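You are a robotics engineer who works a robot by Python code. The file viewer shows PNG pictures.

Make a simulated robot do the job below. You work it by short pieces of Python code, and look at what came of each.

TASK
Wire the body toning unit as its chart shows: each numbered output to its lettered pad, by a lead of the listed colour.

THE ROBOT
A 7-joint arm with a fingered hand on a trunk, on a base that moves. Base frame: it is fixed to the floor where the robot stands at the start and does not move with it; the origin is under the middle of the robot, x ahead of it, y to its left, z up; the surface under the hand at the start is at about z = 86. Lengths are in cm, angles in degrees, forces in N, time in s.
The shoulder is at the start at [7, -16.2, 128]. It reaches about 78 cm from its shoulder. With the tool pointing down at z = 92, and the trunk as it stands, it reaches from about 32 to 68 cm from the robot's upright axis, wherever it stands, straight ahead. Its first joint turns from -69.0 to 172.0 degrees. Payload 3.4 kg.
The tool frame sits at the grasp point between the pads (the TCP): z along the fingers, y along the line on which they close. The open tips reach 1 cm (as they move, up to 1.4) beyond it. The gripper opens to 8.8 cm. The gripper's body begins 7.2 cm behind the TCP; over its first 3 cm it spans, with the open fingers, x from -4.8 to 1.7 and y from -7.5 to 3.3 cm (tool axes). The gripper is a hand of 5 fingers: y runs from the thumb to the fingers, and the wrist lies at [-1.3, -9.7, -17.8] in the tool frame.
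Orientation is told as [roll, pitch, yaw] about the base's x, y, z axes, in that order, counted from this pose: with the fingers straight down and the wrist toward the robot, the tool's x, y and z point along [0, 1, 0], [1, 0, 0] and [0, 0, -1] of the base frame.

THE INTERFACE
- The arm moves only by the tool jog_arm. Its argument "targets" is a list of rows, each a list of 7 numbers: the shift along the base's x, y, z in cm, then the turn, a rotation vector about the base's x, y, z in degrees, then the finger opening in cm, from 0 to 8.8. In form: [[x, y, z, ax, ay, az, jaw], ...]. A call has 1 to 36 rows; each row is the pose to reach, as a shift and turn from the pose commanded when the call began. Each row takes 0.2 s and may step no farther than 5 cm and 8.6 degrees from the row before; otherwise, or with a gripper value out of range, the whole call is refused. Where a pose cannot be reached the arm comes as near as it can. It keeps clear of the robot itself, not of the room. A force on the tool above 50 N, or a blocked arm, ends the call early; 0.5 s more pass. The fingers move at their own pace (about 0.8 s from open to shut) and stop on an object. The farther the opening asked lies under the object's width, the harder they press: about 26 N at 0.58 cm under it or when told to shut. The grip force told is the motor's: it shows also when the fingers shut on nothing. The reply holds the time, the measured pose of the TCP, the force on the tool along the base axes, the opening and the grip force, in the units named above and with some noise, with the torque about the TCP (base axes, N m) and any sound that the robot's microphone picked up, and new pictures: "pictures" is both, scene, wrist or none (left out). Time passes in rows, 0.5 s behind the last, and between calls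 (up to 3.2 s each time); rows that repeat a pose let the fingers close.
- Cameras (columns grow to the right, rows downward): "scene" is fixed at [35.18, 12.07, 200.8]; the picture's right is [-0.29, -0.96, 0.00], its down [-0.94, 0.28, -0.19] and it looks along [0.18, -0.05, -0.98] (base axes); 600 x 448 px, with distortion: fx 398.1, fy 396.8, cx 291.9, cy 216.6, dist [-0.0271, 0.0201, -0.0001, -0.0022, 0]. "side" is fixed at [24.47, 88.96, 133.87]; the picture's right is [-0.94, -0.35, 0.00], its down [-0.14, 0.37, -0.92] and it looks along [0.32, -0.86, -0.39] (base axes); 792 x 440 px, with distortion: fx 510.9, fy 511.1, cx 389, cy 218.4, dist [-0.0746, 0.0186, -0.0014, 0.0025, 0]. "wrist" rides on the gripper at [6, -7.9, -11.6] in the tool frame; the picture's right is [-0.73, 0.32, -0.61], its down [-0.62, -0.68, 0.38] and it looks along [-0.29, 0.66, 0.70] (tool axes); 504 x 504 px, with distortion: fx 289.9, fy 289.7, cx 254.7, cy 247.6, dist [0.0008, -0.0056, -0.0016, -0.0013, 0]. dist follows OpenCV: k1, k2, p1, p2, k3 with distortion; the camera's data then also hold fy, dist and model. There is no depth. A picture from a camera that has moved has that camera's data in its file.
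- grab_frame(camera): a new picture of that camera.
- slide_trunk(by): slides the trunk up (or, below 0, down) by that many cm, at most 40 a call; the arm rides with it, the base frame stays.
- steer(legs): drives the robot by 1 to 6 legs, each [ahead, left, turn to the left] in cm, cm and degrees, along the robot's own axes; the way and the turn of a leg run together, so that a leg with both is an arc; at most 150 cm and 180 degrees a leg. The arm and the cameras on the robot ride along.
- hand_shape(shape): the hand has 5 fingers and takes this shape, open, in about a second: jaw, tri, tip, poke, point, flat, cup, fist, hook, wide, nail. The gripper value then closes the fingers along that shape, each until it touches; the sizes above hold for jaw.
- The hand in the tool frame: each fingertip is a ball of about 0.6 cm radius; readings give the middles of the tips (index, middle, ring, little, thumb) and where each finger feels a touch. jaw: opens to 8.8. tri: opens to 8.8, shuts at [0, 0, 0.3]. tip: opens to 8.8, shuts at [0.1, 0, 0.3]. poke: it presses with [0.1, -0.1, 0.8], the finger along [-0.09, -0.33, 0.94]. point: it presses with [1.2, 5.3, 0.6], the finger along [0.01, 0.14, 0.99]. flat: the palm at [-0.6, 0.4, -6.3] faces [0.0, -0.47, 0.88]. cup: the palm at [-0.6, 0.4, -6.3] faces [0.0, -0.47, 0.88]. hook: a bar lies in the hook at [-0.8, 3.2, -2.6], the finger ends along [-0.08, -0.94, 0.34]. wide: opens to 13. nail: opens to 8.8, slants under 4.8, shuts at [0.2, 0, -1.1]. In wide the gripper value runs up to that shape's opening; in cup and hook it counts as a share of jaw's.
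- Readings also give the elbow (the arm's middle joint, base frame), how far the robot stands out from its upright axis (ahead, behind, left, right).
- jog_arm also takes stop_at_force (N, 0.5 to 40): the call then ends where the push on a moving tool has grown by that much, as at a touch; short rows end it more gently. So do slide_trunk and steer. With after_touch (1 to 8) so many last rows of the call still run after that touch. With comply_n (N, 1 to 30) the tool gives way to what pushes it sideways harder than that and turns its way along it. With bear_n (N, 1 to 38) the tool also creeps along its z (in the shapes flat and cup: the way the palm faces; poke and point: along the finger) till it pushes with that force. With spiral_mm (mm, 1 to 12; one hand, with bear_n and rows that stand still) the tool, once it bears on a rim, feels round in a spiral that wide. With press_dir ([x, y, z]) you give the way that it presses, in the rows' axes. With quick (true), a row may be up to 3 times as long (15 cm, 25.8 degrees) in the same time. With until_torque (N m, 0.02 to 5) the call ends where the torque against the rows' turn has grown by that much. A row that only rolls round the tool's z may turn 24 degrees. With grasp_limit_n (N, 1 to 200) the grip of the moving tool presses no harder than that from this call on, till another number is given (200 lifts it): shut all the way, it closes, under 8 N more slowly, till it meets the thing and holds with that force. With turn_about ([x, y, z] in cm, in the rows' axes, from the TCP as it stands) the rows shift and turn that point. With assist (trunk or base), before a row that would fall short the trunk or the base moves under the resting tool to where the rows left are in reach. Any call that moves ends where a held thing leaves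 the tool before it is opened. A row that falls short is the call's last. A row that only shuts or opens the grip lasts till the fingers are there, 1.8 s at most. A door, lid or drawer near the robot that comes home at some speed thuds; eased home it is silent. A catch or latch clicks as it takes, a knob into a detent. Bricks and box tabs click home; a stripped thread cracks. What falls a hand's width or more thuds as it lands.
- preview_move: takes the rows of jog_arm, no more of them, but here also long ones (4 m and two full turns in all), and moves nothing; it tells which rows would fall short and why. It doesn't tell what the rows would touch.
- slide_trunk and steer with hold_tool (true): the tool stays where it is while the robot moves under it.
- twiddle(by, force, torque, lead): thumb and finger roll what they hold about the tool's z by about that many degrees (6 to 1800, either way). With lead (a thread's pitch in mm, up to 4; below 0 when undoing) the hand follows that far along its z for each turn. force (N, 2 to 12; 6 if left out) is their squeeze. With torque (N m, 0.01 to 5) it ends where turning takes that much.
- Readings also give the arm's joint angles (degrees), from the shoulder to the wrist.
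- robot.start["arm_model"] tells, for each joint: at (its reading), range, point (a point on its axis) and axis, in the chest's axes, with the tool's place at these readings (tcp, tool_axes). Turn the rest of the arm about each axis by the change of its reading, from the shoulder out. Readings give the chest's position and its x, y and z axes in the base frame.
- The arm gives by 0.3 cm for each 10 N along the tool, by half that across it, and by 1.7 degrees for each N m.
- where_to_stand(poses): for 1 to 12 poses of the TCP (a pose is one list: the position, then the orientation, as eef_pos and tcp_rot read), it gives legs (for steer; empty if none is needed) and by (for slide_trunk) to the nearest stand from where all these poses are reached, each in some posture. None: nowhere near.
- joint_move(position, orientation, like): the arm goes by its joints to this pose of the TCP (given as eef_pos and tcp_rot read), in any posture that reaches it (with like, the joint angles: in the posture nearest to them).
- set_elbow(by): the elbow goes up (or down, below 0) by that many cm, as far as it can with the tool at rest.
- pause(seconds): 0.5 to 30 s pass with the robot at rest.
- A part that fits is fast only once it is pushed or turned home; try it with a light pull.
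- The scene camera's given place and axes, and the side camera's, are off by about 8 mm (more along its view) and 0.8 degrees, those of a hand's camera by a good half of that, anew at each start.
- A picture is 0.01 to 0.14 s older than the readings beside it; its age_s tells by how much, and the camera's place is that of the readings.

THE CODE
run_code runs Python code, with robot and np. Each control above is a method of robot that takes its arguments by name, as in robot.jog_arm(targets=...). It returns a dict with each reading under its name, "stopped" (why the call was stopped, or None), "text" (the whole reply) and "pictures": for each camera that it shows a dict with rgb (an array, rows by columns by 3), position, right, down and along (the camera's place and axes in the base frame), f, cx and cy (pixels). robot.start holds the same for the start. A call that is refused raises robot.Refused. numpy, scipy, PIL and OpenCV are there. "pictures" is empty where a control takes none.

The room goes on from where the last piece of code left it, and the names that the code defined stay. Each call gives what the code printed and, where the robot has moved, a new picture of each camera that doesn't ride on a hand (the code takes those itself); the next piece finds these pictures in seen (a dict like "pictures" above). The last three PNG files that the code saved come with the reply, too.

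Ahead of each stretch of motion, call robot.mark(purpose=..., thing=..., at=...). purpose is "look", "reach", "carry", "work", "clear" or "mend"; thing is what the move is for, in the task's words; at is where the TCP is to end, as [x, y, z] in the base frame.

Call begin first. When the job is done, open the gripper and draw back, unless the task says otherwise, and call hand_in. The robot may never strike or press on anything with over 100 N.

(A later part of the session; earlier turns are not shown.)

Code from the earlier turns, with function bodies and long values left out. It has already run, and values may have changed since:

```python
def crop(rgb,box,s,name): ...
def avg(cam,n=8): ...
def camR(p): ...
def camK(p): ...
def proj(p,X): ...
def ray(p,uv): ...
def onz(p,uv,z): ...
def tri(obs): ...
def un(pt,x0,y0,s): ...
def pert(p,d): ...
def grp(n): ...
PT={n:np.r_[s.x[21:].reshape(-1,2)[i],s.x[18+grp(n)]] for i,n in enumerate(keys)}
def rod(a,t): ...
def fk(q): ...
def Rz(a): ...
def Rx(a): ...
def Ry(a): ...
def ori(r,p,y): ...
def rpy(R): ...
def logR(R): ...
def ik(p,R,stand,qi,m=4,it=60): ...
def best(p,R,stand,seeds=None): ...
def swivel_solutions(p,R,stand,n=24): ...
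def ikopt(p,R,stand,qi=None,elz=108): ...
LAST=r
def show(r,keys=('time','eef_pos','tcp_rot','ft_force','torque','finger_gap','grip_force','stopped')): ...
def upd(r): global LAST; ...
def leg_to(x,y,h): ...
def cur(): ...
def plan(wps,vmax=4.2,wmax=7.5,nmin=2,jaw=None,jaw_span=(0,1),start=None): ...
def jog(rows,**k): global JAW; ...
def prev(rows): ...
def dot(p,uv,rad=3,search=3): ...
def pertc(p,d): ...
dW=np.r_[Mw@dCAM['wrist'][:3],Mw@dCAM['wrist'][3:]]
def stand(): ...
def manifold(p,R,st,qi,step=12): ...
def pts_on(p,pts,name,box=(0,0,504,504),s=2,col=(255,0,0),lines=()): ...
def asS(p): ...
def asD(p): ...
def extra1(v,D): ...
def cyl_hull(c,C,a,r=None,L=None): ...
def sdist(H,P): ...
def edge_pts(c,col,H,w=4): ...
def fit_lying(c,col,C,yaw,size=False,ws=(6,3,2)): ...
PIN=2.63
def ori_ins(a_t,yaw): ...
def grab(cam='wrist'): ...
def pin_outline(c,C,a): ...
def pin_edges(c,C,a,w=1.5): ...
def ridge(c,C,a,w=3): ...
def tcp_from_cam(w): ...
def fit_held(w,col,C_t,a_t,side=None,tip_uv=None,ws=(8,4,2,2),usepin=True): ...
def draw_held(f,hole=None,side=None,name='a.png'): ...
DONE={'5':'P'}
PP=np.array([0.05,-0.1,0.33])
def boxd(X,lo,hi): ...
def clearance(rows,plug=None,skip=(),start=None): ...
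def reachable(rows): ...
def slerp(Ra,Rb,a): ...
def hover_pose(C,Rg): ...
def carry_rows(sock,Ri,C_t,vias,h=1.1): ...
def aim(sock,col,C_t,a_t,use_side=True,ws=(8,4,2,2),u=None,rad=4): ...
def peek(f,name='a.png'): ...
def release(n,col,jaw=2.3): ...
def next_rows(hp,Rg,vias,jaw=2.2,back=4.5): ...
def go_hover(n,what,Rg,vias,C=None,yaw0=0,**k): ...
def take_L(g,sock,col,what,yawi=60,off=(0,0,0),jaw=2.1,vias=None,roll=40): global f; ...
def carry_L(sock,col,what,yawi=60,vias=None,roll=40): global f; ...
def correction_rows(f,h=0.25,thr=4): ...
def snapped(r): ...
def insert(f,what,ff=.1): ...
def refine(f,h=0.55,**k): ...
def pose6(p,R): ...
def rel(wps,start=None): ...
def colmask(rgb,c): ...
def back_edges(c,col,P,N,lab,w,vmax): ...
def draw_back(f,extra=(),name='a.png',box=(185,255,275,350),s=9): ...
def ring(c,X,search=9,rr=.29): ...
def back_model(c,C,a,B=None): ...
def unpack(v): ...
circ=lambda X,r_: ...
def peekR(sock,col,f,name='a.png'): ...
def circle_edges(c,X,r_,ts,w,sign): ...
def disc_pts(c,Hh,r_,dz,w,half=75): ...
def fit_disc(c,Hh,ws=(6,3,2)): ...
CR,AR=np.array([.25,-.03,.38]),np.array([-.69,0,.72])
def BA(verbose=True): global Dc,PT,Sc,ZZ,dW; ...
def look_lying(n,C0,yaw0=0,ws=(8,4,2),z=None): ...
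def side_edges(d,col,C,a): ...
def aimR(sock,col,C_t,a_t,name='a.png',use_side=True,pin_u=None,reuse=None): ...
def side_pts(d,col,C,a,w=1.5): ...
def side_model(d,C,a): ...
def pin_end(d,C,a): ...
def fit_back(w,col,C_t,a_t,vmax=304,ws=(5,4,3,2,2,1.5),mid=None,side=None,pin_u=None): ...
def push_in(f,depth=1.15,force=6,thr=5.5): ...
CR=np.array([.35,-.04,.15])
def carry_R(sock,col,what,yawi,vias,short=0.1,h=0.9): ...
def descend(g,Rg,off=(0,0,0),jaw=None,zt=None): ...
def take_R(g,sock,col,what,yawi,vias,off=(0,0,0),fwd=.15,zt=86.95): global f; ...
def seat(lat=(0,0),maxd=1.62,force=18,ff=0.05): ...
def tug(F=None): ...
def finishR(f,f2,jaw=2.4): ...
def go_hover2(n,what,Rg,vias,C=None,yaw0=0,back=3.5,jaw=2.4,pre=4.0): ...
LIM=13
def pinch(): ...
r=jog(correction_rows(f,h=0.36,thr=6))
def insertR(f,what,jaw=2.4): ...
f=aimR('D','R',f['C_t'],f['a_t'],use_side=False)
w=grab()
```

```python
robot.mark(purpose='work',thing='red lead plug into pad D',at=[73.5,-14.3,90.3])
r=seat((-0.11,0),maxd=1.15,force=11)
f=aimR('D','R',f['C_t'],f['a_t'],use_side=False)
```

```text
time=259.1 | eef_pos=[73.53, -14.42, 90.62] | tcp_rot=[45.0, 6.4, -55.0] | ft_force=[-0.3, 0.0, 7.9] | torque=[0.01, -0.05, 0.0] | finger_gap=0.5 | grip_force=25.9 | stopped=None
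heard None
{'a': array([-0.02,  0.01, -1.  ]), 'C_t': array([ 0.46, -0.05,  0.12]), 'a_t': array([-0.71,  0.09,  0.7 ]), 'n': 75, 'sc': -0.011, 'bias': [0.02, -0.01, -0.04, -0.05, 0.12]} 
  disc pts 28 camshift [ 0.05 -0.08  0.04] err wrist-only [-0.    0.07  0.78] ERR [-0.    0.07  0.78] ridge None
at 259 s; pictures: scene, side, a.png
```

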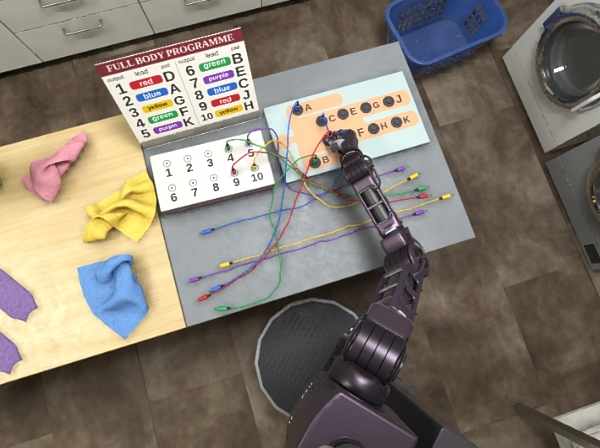

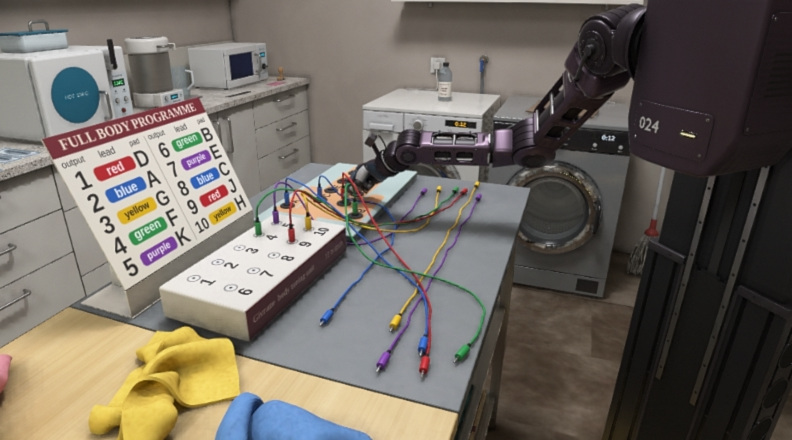

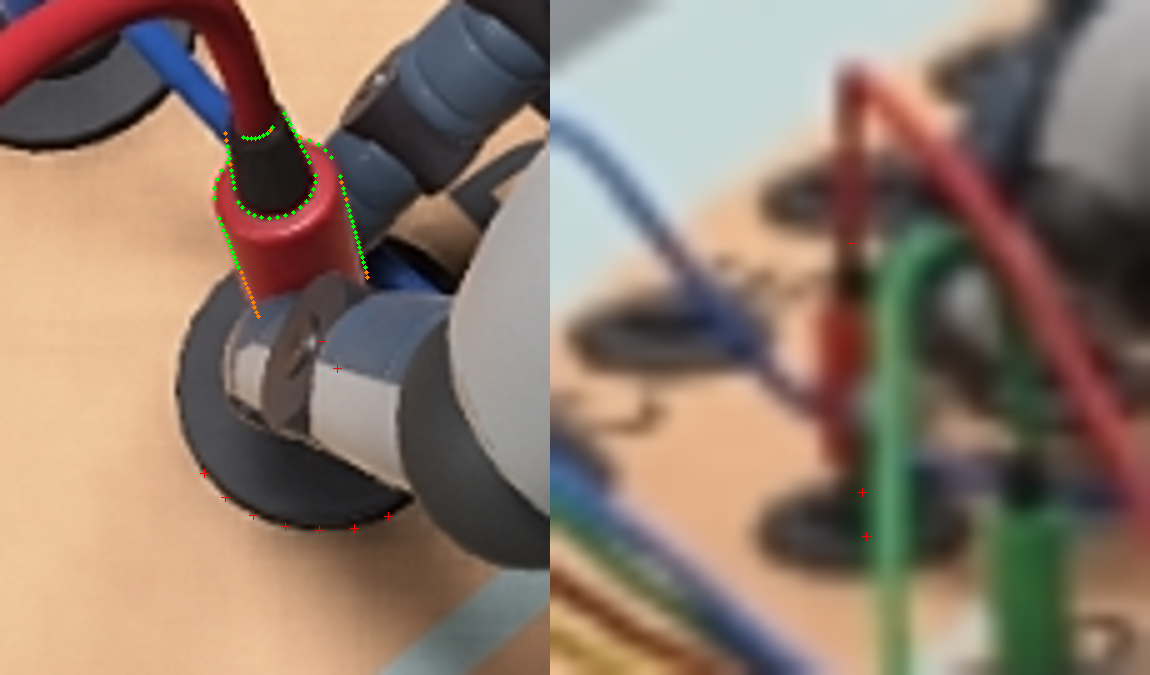

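```python
r=seat((0,0),maxd=1.3,force=15)
if snapped(r):
    if tug(): release('D','R',2.4)
f=aimR('D','R',f['C_t'],f['a_t'],use_side=False)
```

```text
time=261.4 | eef_pos=[73.49, -14.34, 89.99] | tcp_rot=[45.5, 6.1, -55.0] | ft_force=[-2.9, -1.2, 18.5] | torque=[-0.02, -0.03, -0.03] | finger_gap=0.5 | grip_force=26.3 | stopped=None
heard snap
pull [-0.82, 0.95, -4.31] rise 0.39 None
time=264.7 | eef_pos=[73.44, -14.17, 90.51] | tcp_rot=[44.7, 6.7, -55.2] | ft_force=[-0.1, 0.0, 0.0] | torque=[0.02, -0.02, 0.0] | finger_gap=2.71 | grip_force=0.0 | stopped=None
{'a': array([ 0.01, -0.02, -1.  ]), 'C_t': array([ 0.18, -0.05,  0.32]), 'a_t': array([-0.7 ,  0.14,  0.7 ]), 'n': 63, 'sc': -0.006, 'bias': [0.01, -0.06, -0.06, -0.06, 0.8]} 
  disc pts 0 camshift [0. 0. 0.] err wrist-only [-0.11  0.09  1.06] ERR [-0.11  0.09  1.06] ridge None
at 265 s; pictures: scene, side, a.png
```

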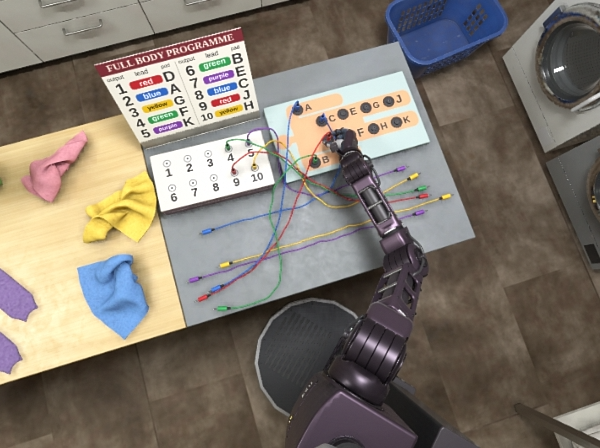

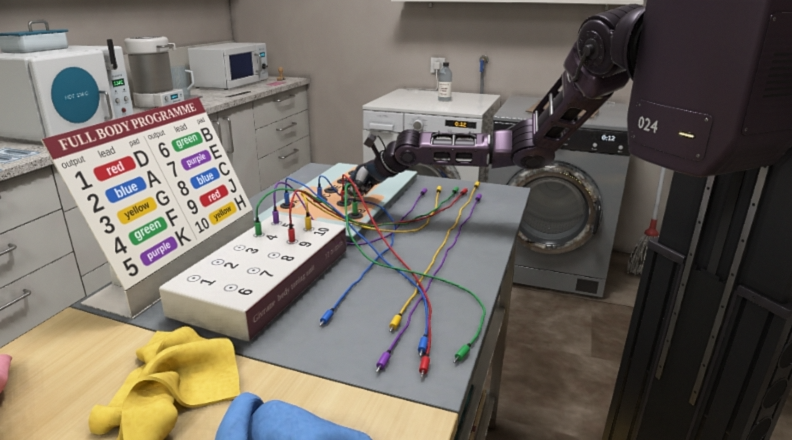

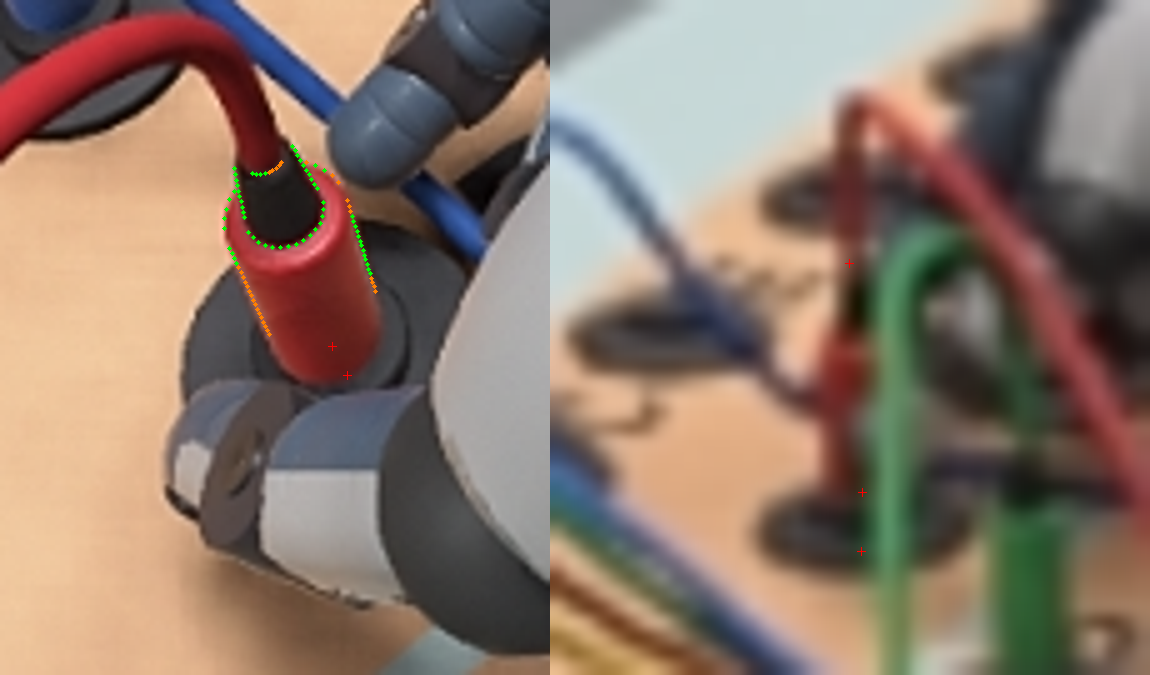

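```python
print({k:np.round(v,2).tolist() for k,v in PT.items()}); print(DONE, CR, AR, PP, PIN, LIM)
s=asS(avg('scene',6))
names=['P1R','Y1R','R1R','G1R','P2R','Y2R']
pts_on(s,proj(s,[PT[n] for n in names]),'a.png',(270,80,480,250),5)
```

```text
{'P1L': [59.99, 35.05, 86.63], 'B1L': [58.08, 28.2, 86.63], 'Y1L': [54.85, 34.87, 86.63], 'G1L': [52.65, 28.25, 86.63], 'R1L': [51.5, 35.16, 86.63], 'Y2L': [46.72, 25.73, 86.63], 'P2L': [45.14, 35.17, 86.63], 'B2L': [41.91, 28.18, 86.63], 'R2L': [40.24, 35.1, 86.63], 'G2L': [35.9, 26.91, 86.63], 'P1R': [59.26, -33.62, 86.63], 'B1R': [58.07, -40.44, 86.63], 'Y1R': [56.02, -33.89, 86.63], 'G1R': [52.68, -40.52, 86.63], 'R1R': [49.62, -33.51, 86.63], 'Y2R': [47.19, -43.0, 86.63], 'P2R': [44.86, -33.55, 86.63], 'B2R': [41.89, -40.47, 86.63], 'R2R': [38.79, -33.68, 86.63], 'G2R': [37.25, -41.89, 86.63], 'A': [85.77, -8.06, 88.93], 'B': [68.22, -8.09, 88.93], 'C': [80.18, -14.06, 88.93], 'D': [73.75, -14.03, 88.93], 'E': [80.56, -20.96, 88.93], 'F': [73.36, -21.03, 88.93], 'G': [80.55, -28.47, 88.93], 'H': [73.35, -28.47, 88.93], 'J': [80.54, -35.92, 88.93], 'K': [73.36, -35.96, 88.93], '1': [78.75, 33.33, 92.19], '2': [78.53, 27.31, 92.19], '3': [78.28, 21.3, 92.19], '4': [78.04, 15.3, 92.19], '5': [77.79, 9.31, 92.19], '6': [71.25, 33.59, 92.19], '7': [71.03, 27.59, 92.19], '8': [70.79, 21.6, 92.19], '9': [70.56, 15.6, 92.19], '10': [70.32, 9.6, 92.19]}
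{'5': 'P', '10': 'Y', '9': 'R', '4': 'G', 'A': 'B', 'B': 'G', 'C': 'B', 'D': 'R'} [ 0.35 -0.04  0.15] [-0.69  0.    0.72] [ 0.05 -0.1   0.33] 2.63 13
at 265 s; pictures: a.png
```

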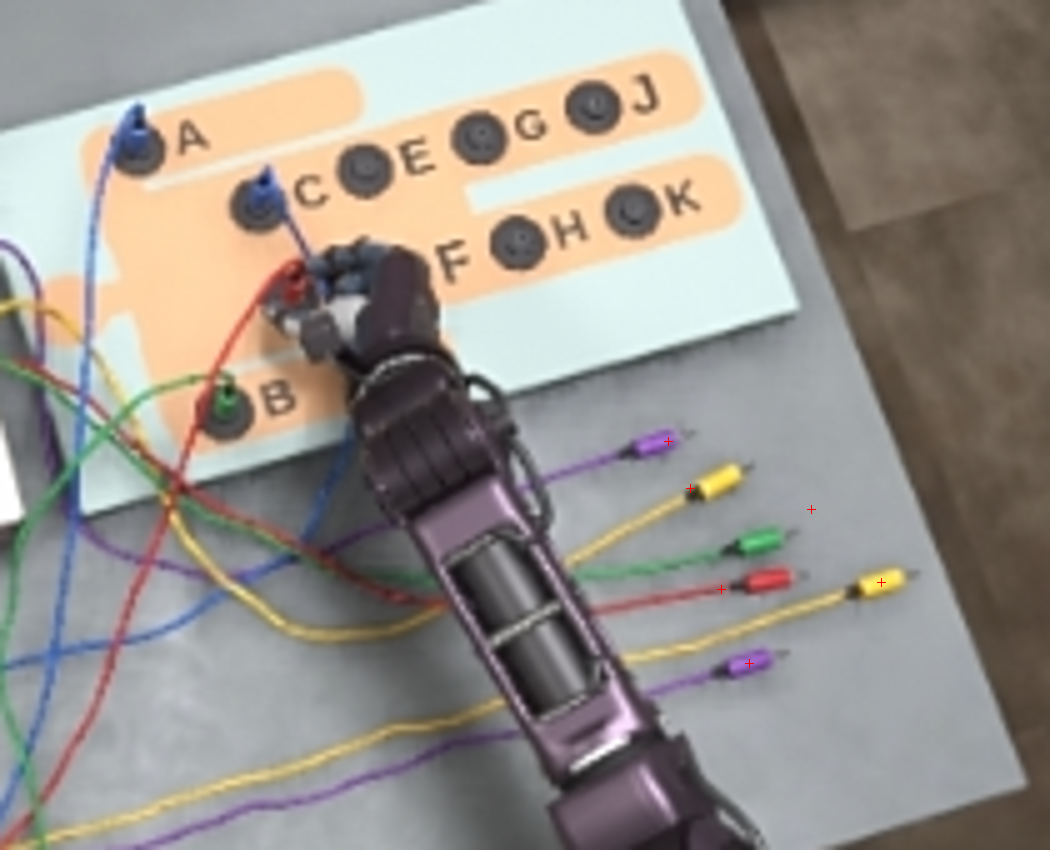

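```python
f1=fit_lying(s,'P',PT['P2R'],0,ws=(3,2,1.5)); print(f1[0],f1[1],f1[5])
g=go_hover2('P2R','purple lead plug for pad E',ori(-45,0,0),[((65,-20,98),.22),((53,-27,97),.62)],C=PT['P2R'],yaw0=0)
```

```text
[ 44.92 -33.5   86.63] 0.05798066449274953 25
18 {}
time=268.7 | eef_pos=[44.17, -32.05, 89.51] | tcp_rot=[-45.2, 0.0, 0.4] | ft_force=[-0.6, 0.2, 0.3] | torque=[-0.02, -0.03, -0.01] | finger_gap=2.66 | grip_force=0.0 | stopped=None
[-51.9, 11.7, 48.6, 116.0, -9.4, -53.8, 12.2] [8.54, -21.82, 108.17] None
P2R at [ 44.76 -33.48  86.63] yaw -0.8 inliers 59 expected [ 44.86 -33.55  86.63]
at 269 s; pictures: scene, side, a.png
```

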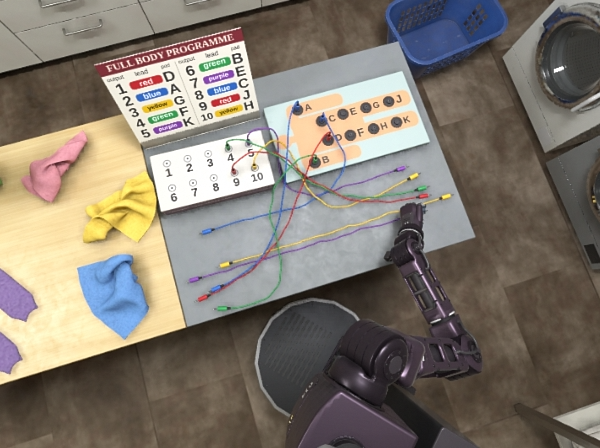

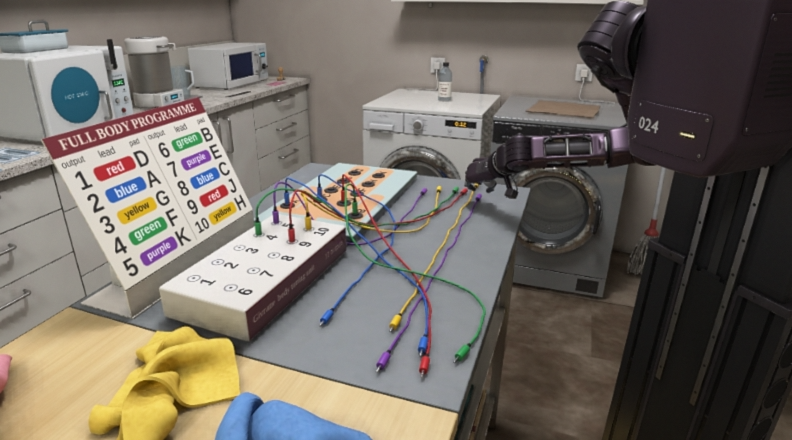

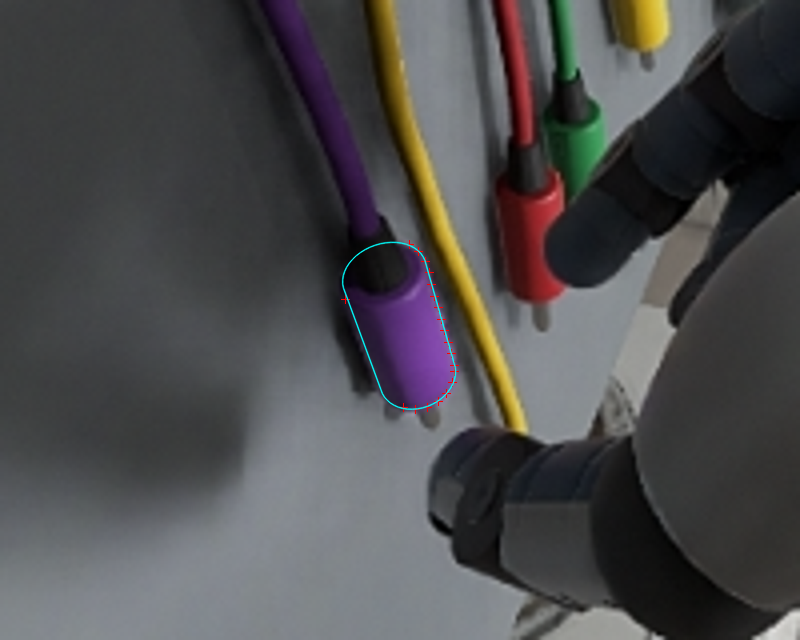

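```python
c=pertc(g['w'],dW); u=proj(c,PT['P2R'])[0]; x0,y0=int(u[0])-100,int(u[1])-80
uv=np.array([(400,130),(440,235),(465,295),(495,360),(515,420)])/4+[x0,y0]-.375
print(onz(c,uv,86.2)); print(LAST['fingertips'])
```

```text
[[ 46.61 -31.27  86.2 ]
 [ 46.87 -33.91  86.2 ]
 [ 47.1  -35.8   86.2 ]
 [ 47.5  -38.34  86.2 ]
 [ 47.66 -40.74  86.2 ]]
[[-0.02, 1.83, 0.28], [-0.66, -0.41, -3.99], [-2.08, -0.64, -4.73], [-2.97, -0.77, -5.2], [0.04, -1.87, 0.28]]
at 269 s; pictures: none, as the robot has not moved
```

```python
def take_R(g,sock,col,what,yawi,vias,off=(0,0,0),fwd=.15,zt=86.95,jaw=2.1,carry=True):
    global f
    Rg=ori(-45,0,g['yaw']); off=np.array(off)+fwd*np.array([np.sin(np.radians(g['yaw'])),-np.cos(np.radians(g['yaw'])),0])
    r=descend(g,Rg,off=off,zt=zt,jaw=jaw)
    if not(abs(r['eef_pos'][2]-zt)<0.2 and pinch()): print('CHECK GRASP'); pts_on(grab(),[],'a.png',(140,220,340,380),4); return
    p=cur()[0]
    if carry and carry_R(sock,col,what,yawi,[(p+[0,.4,2.5],0)]+vias(p)) and not LAST['stopped']: f=aimR(sock,col,CR,AR)
# dry run of the carry first
Rg=ori(-45,0,g['yaw']); a_t=AR/np.linalg.norm(AR)
for yi in (-45,-50,-55):
    Ri=ori_ins(a_t,yi); hd=np.r_[Ri[:2,2],0]; hd/=np.linalg.norm(hd); pi=PT['E']+[0,0,.9+PIN]-hd*.1-Ri@CR
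    wps=[(np.array([53,-29,96.]),slerp(Rg,Ri,.3)),(np.array([68,-26,98.]),slerp(Rg,Ri,.7)),(pi+[0,0,3]-hd*1.5,slerp(Rg,Ri,.96)),(pi,Ri),(pi-[0,0,2.6],Ri)]
    rows=plan(wps,vmax=3.5,wmax=7); print(yi,len(rows),clearance(rows[3:],(CR,a_t)),reachable(rows))
```

```text
-45 17 {'table': (1.2, 13, 21), 'board': (-0.8, 13, 21)} True
-50 17 {'table': (1.2, 13, 21), 'board': (-0.8, 13, 21)} True
-55 18 {'table': (1.2, 14, 21), 'board': (-0.8, 14, 21)} True
at 269 s; pictures: scene, side
```

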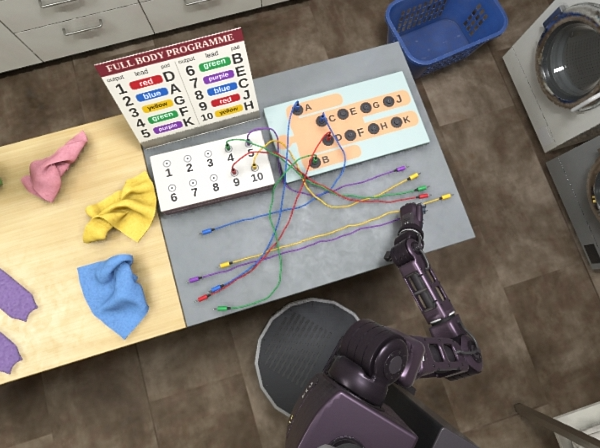

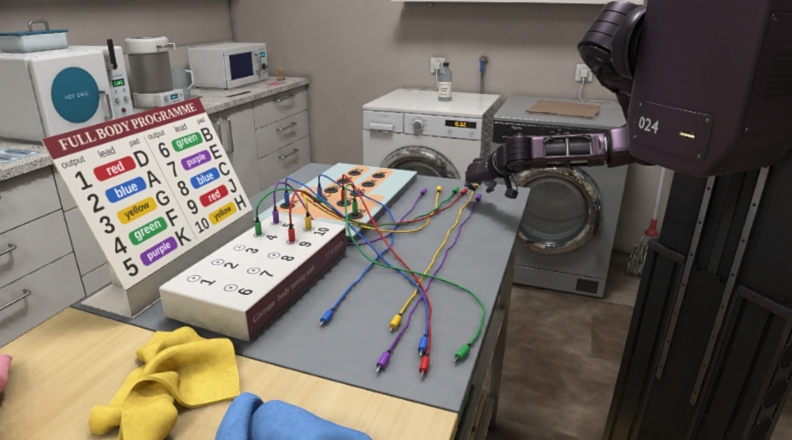

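```python
take_R(g,'E','P','purple lead plug for pad E',-50,lambda p:[((53,-30,96),.3),((68,-26,99),.7)],off=(-.15,0,0))
print(LAST['fingertips'],LAST['grip_force'])
```

```text
time=271.3 | eef_pos=[44.95, -33.56, 86.93] | tcp_rot=[-44.9, -0.1, -0.9] | ft_force=[-0.3, -0.5, 1.1] | torque=[-0.03, -0.04, -0.01] | finger_gap=2.29 | grip_force=0.1 | stopped=stopped in row 10: the force on the tool changed by as much as was asked; the commanded pose now lies on the row's line, as far along as the tool got
touch None None
time=273.2 | eef_pos=[44.97, -33.48, 86.99] | tcp_rot=[-44.9, -0.1, -0.9] | ft_force=[0.6, -0.1, -1.2] | torque=[0.0, 0.0, -0.03] | finger_gap=0.56 | grip_force=12.9 | stopped=None
touch [[0.0, 0.41, 0.37], None, None, None, [0.04, -0.64, 0.14]] [0.08 0.81 0.41] [-0.12 -1.19  0.17]
18 {'board': (1.8, 14, 21)}
time=277.3 | eef_pos=[80.51, -21.3, 92.21] | tcp_rot=[43.6, 0.1, -49.7] | ft_force=[0.3, 0.3, -0.4] | torque=[0.01, 0.02, 0.02] | finger_gap=0.58 | grip_force=12.8 | stopped=None
[13.2, 43.8, 50.7, 44.1, 32.7, -34.9, 35.3] [39.79, -12.58, 108.25] None
  side outline residuals [-0.79 -0.68   nan   nan -0.57  0.1  -0.  ]
{'a': array([-0.07, -0.05, -1.  ]), 'C_t': array([ 0.39, -0.17,  0.28]), 'a_t': array([-0.75, -0.  ,  0.66]), 'n': 62, 'sc': -0.022, 'bias': [-0.0, -0.05, -0.07, -0.1, 1.16]} 
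  disc pts 36 camshift [ 0.    0.18 -0.03] err wrist-only [ 0.11 -0.03 -0.7 ] ERR [ 0.11 -0.03 -0.77] ridge 53
[[0.15, 0.82, 0.38], [-0.74, -0.19, -4.94], [-2.08, -0.45, -5.52], [-3.1, -0.34, -5.91], [0.06, -1.05, 0.11]] 12.8
at 280 s; pictures: scene, side, a.png
```

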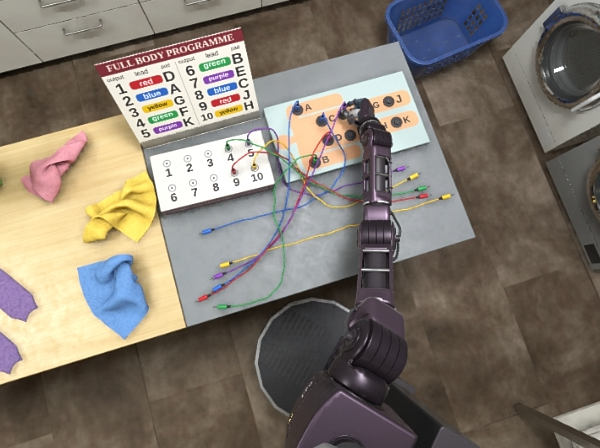

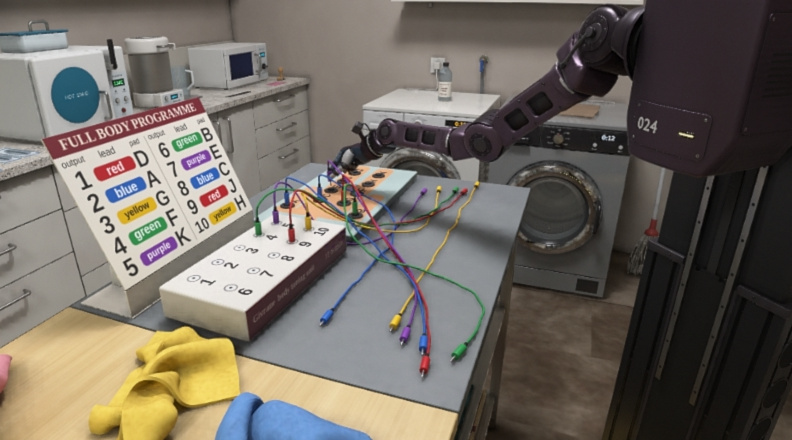

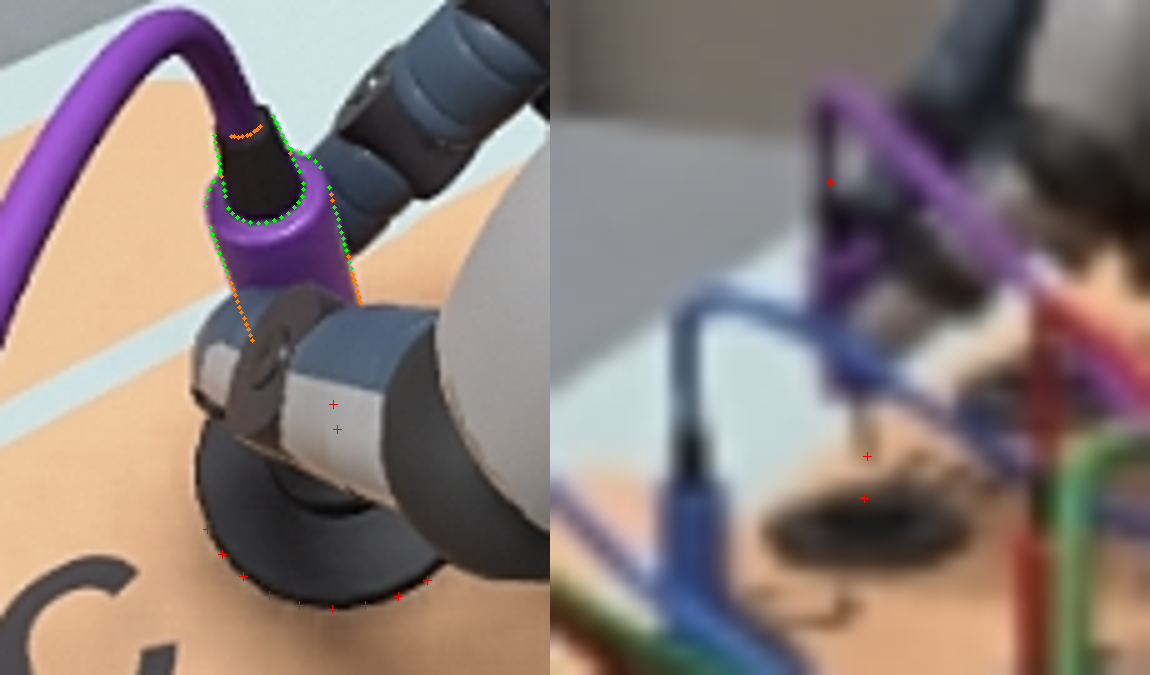

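```python
robot.mark(purpose='work',thing='purple lead plug into pad E',at=(PT['E']+[0,0,1.4]).round(1).tolist())
r=jog(correction_rows(f,h=.4,thr=3)); show(r)
f=aimR('E','P',f['C_t'],f['a_t'])
```

```text
time=282.5 | eef_pos=[80.33, -21.47, 92.14] | tcp_rot=[48.4, 0.1, -49.7] | ft_force=[-0.2, 0.4, -0.6] | torque=[-0.03, -0.01, 0.01] | finger_gap=0.63 | grip_force=12.8 | stopped=None
  side outline residuals [-0.51 -0.41   nan   nan -0.3   0.08 -0.02]
{'a': array([ 0.01, -0.02, -1.  ]), 'C_t': array([ 0.33, -0.17,  0.27]), 'a_t': array([-0.75,  0.02,  0.66]), 'n': 65, 'sc': -0.021, 'bias': [0.03, -0.02, -0.1, -0.11, 0.57]} 
  disc pts 32 camshift [-0.04 -0.09 -0.01] err wrist-only [ 0.08  0.   -0.42] ERR [ 0.15 -0.02 -0.53] ridge 63
at 285 s; pictures: scene, side, a.png
```

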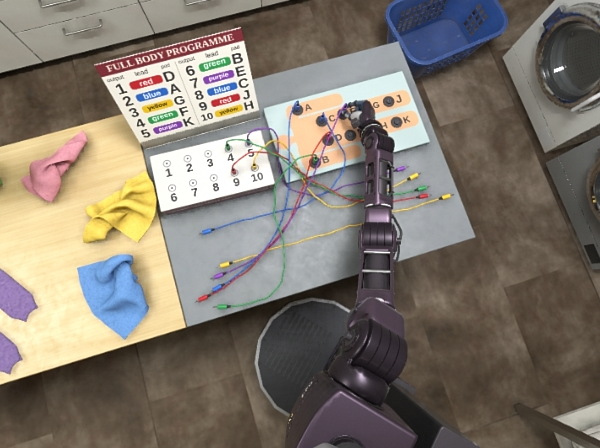

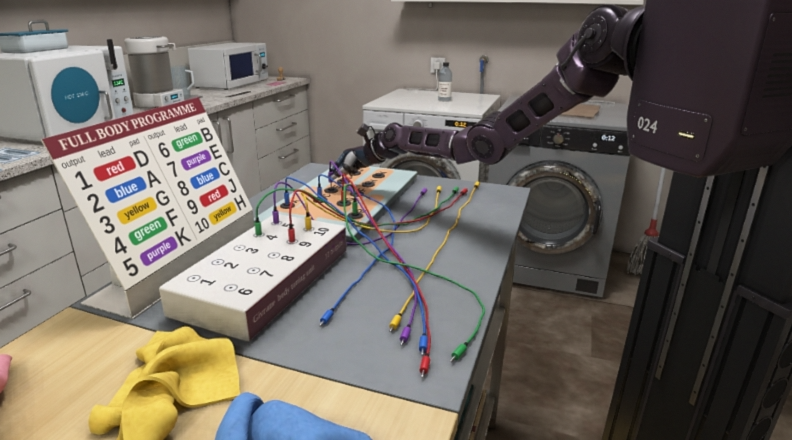

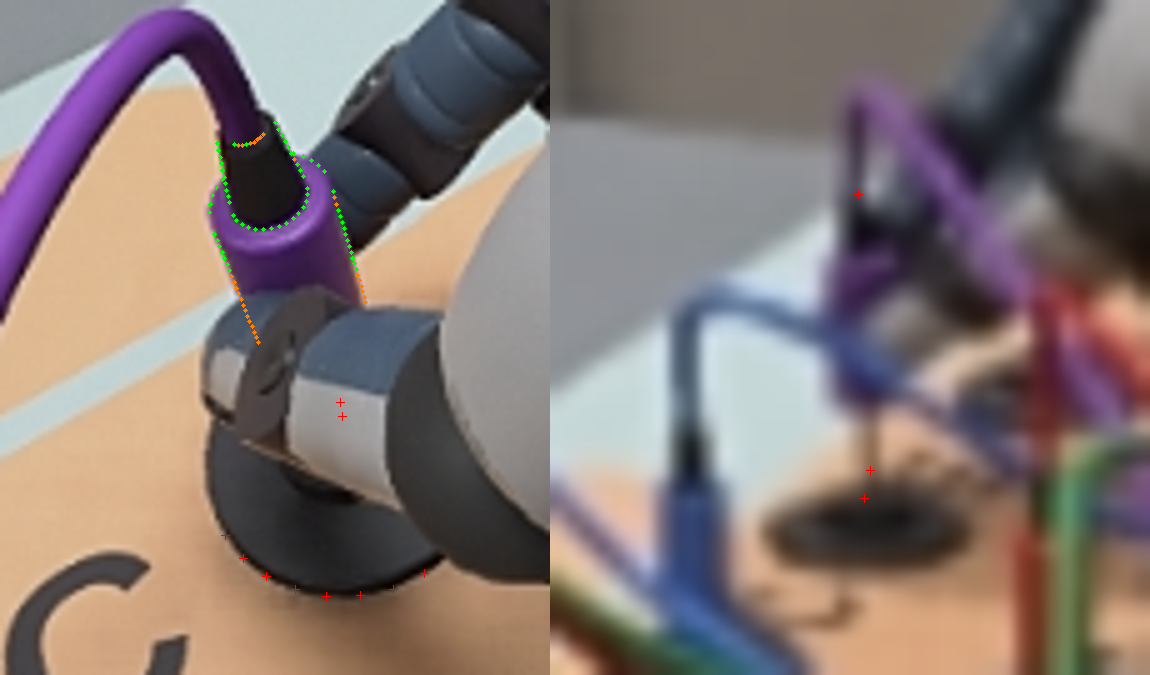

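```python
f['tip']=f['tip']+[.02,0,0]
ok,f=insertR(f,'purple lead plug into pad E')
```

```text
time=288.6 | eef_pos=[80.47, -21.49, 91.16] | tcp_rot=[48.3, 0.1, -49.7] | ft_force=[-0.4, -0.4, 0.3] | torque=[-0.01, 0.0, -0.01] | finger_gap=0.63 | grip_force=13.2 | stopped=stopped in row 11: the force on the tool changed by as much as was asked; the commanded pose now lies on the row's line, as far along as the tool got
depth by arm 0.45 None
{'a': array([-0.02, -0.04, -1.  ]), 'C_t': array([ 0.32, -0.1 ,  0.37]), 'a_t': array([-0.77,  0.02,  0.63]), 'n': 67, 'sc': -0.014, 'bias': [0.14, -0.06, -0.08, -0.07, 1.69]} 
  disc pts 30 camshift [-0.15 -0.03 -0.09] err wrist-only [-0.05  0.04  0.48] ERR [-0.05  0.04  0.48] ridge None
time=291.6 | eef_pos=[80.38, -21.65, 90.48] | tcp_rot=[49.4, -0.6, -49.9] | ft_force=[-0.3, 2.5, 17.2] | torque=[0.02, -0.07, -0.03] | finger_gap=0.53 | grip_force=25.5 | stopped=None
heard None
{'a': array([-0.03,  0.05, -1.  ]), 'C_t': array([ 0.52, -0.12,  0.21]), 'a_t': array([-0.75, -0.06,  0.66]), 'n': 72, 'sc': -0.016, 'bias': [0.03, -0.02, -0.07, -0.12, 0.32]} 
  disc pts 29 camshift [-0.04 -0.05 -0.02] err wrist-only [ 0.14 -0.01  0.73] ERR [ 0.14 -0.01  0.73] ridge None
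NOT DONE
at 292 s; pictures: scene, side, b.png, a.png
```

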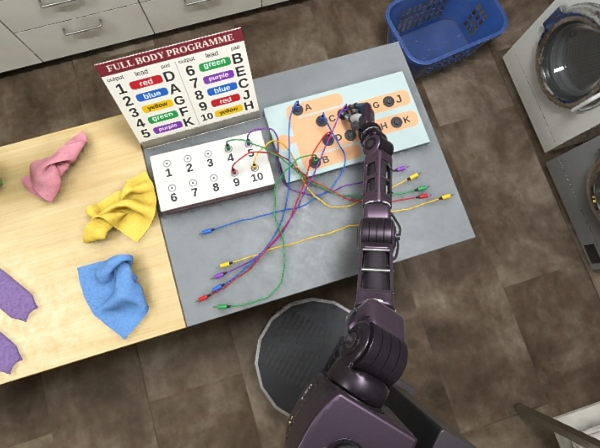

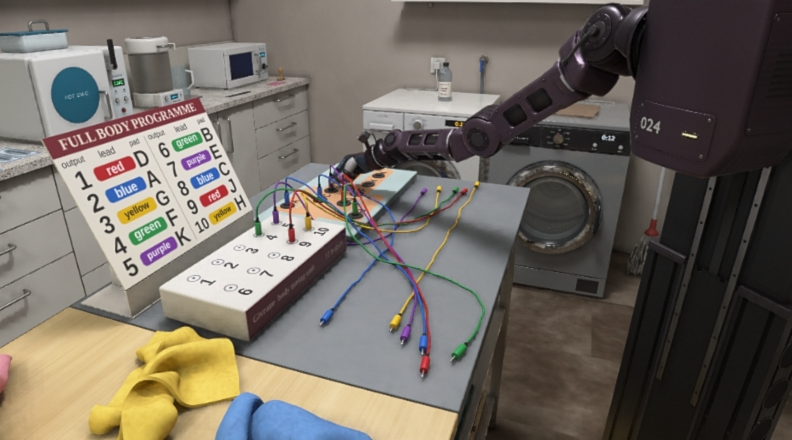

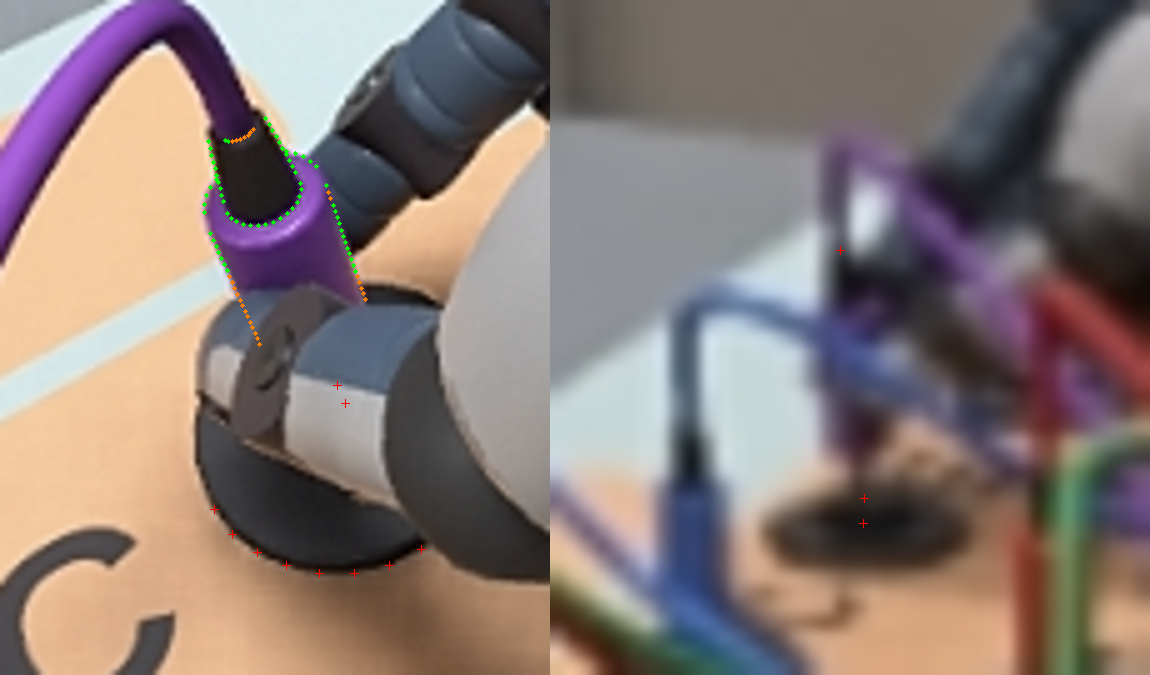

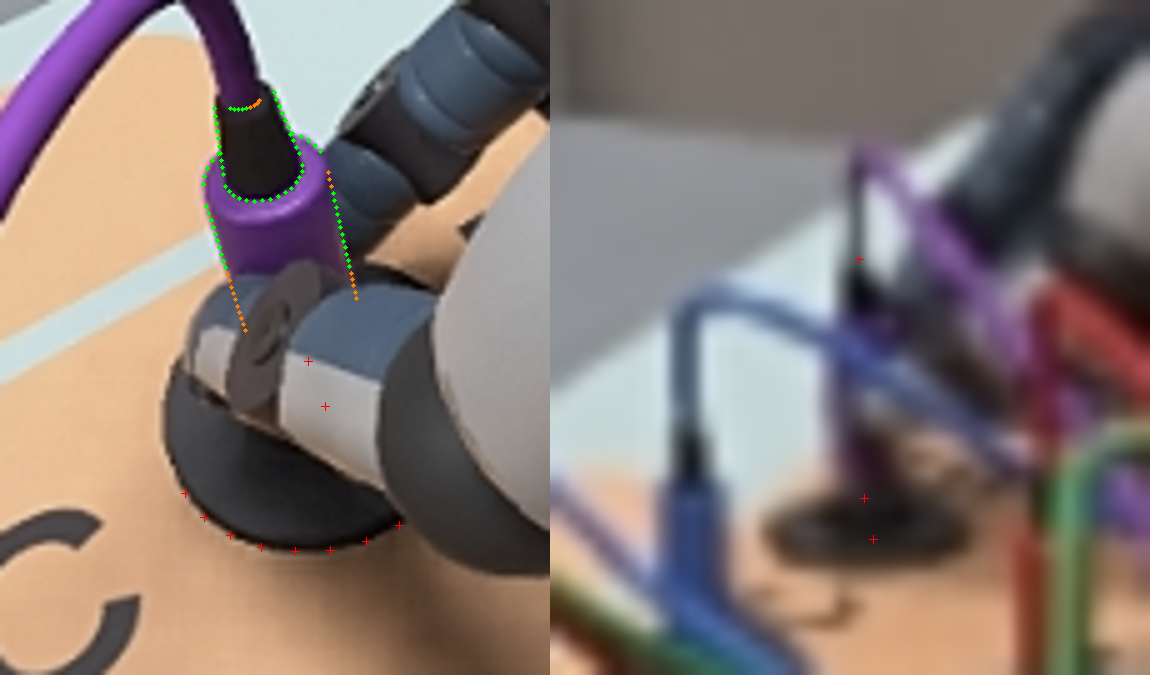

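```python
r=seat((0.03,0.12),maxd=0.7,force=7,ff=0)
if snapped(r):
    if tug(): release('E','P',2.4)
f=aimR('E','P',f['C_t'],f['a_t'],use_side=False)
```

```text
time=293.2 | eef_pos=[80.5, -21.63, 90.17] | tcp_rot=[49.4, -0.6, -49.8] | ft_force=[-5.1, 2.1, 7.2] | torque=[-0.01, -0.02, 0.03] | finger_gap=0.45 | grip_force=26.1 | stopped=stopped in row 5: the force on the tool changed by as much as was asked; the commanded pose now lies on the row's line, as far along as the tool got
heard snap
pull [-2.55, 0.43, -2.59] rise 0.18 None
time=295.6 | eef_pos=[80.57, -21.51, 90.46] | tcp_rot=[49.3, -0.6, -49.8] | ft_force=[-0.6, -0.4, 0.3] | torque=[0.0, 0.01, 0.0] | finger_gap=2.49 | grip_force=0.2 | stopped=None
{'a': array([ 0.04, -0.01, -1.  ]), 'C_t': array([ 0.09, -0.16,  0.58]), 'a_t': array([-0.74,  0.02,  0.67]), 'n': 59, 'sc': -0.005, 'bias': [0.07, -0.06, -0.02, 0.04, 0.92]} 
  disc pts 11 camshift [-0.16 -0.21 -0.08] err wrist-only [-0.16  0.28  1.45] ERR [-0.16  0.28  1.45] ridge None
at 296 s; pictures: scene, side, a.png
```

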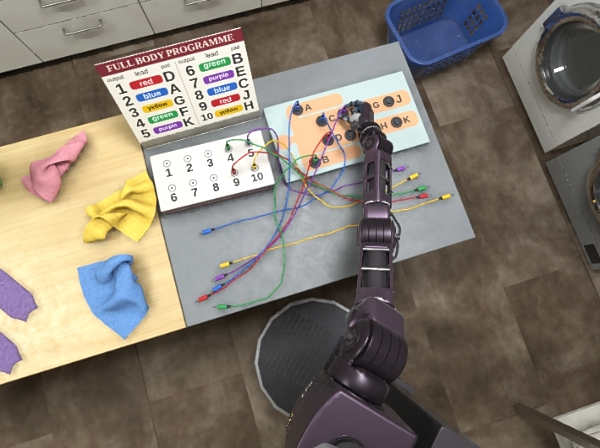

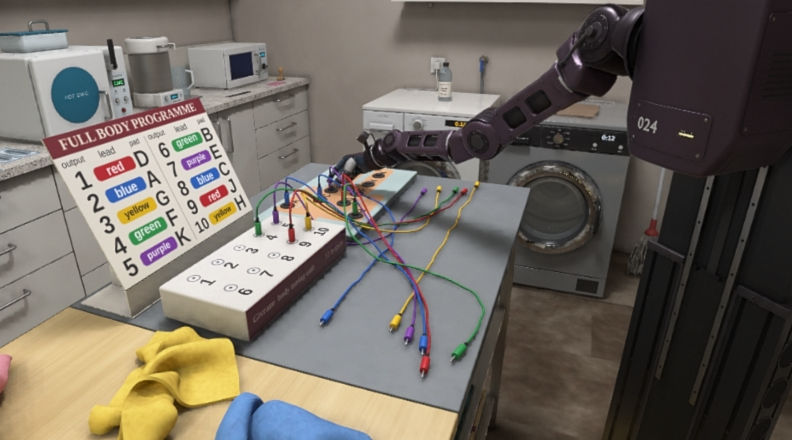

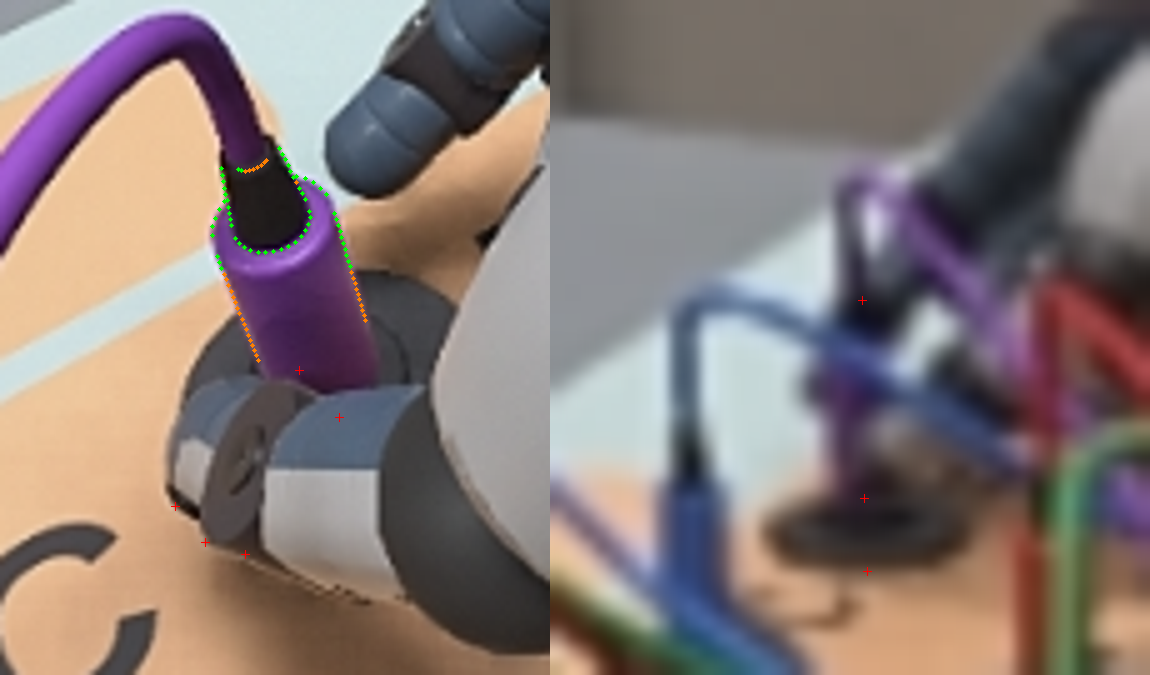

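```python
s=asS(avg('scene',8)); L=[]
for n,C,y in [('P1R',(59.3,-32.8),1),('Y1R',(55.9,-35.7),10),('R1R',(49.3,-36.4),-7),('G1R',(51.7,-37.0),-1),('Y2R',(47.1,-43.1),0)]:
    f1=fit_lying(s,n[0],np.r_[C,86.63],y,ws=(3,2,1.5)); print(n,f1[0],round(f1[1],1),f1[5]); L.append(f1[3]); PT[n]=f1[0].copy()
pts_on(s,[],'a.png',(270,80,480,250),5,lines=L)
```

```text
P1R [ 59.34 -32.65  86.63] 0.9 22
Y1R [ 55.94 -35.56  86.63] 10.0 16
R1R [ 49.35 -36.34  86.63] -6.1 19
G1R [ 51.74 -36.64  86.63] -2.4 22
Y2R [ 47.19 -43.01  86.63] -0.5 22
at 296 s; pictures: a.png
```

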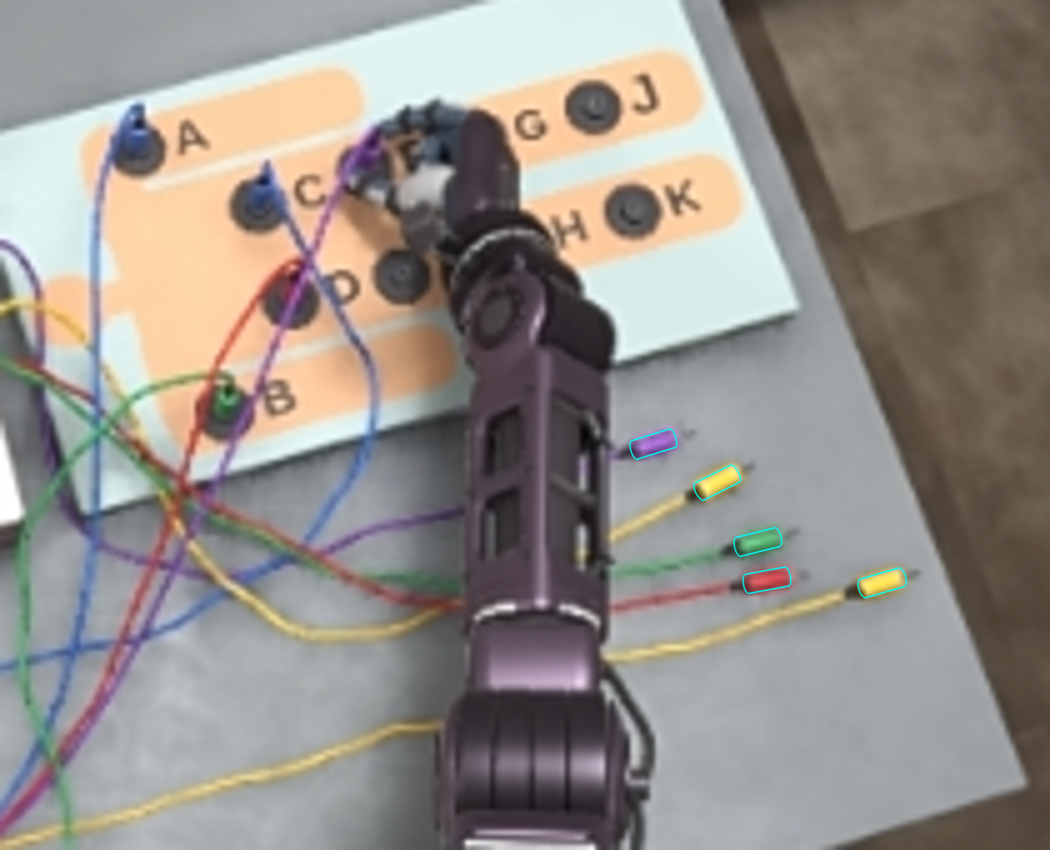

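```python
g=go_hover2('G1R','green lead plug for pad F',ori(-45,0,-2),[((71,-27,98),.22),((59,-32,97),.62)],C=PT['G1R'],yaw0=-2,jaw=2.0)
```

```text
17 {}
time=299.6 | eef_pos=[50.97, -34.85, 89.55] | tcp_rot=[-45.2, 0.0, -2.3] | ft_force=[1.1, -0.5, 0.5] | torque=[0.01, -0.02, -0.01] | finger_gap=2.1 | grip_force=0.0 | stopped=None
[-46.8, 24.7, 48.5, 102.9, -5.3, -55.7, 14.4] [15.99, -23.66, 108.1] None
G1R at [ 51.61 -36.7   86.63] yaw -1.6 inliers 69 expected [ 51.74 -36.64  86.63]
at 300 s; pictures: scene, side, a.png
```

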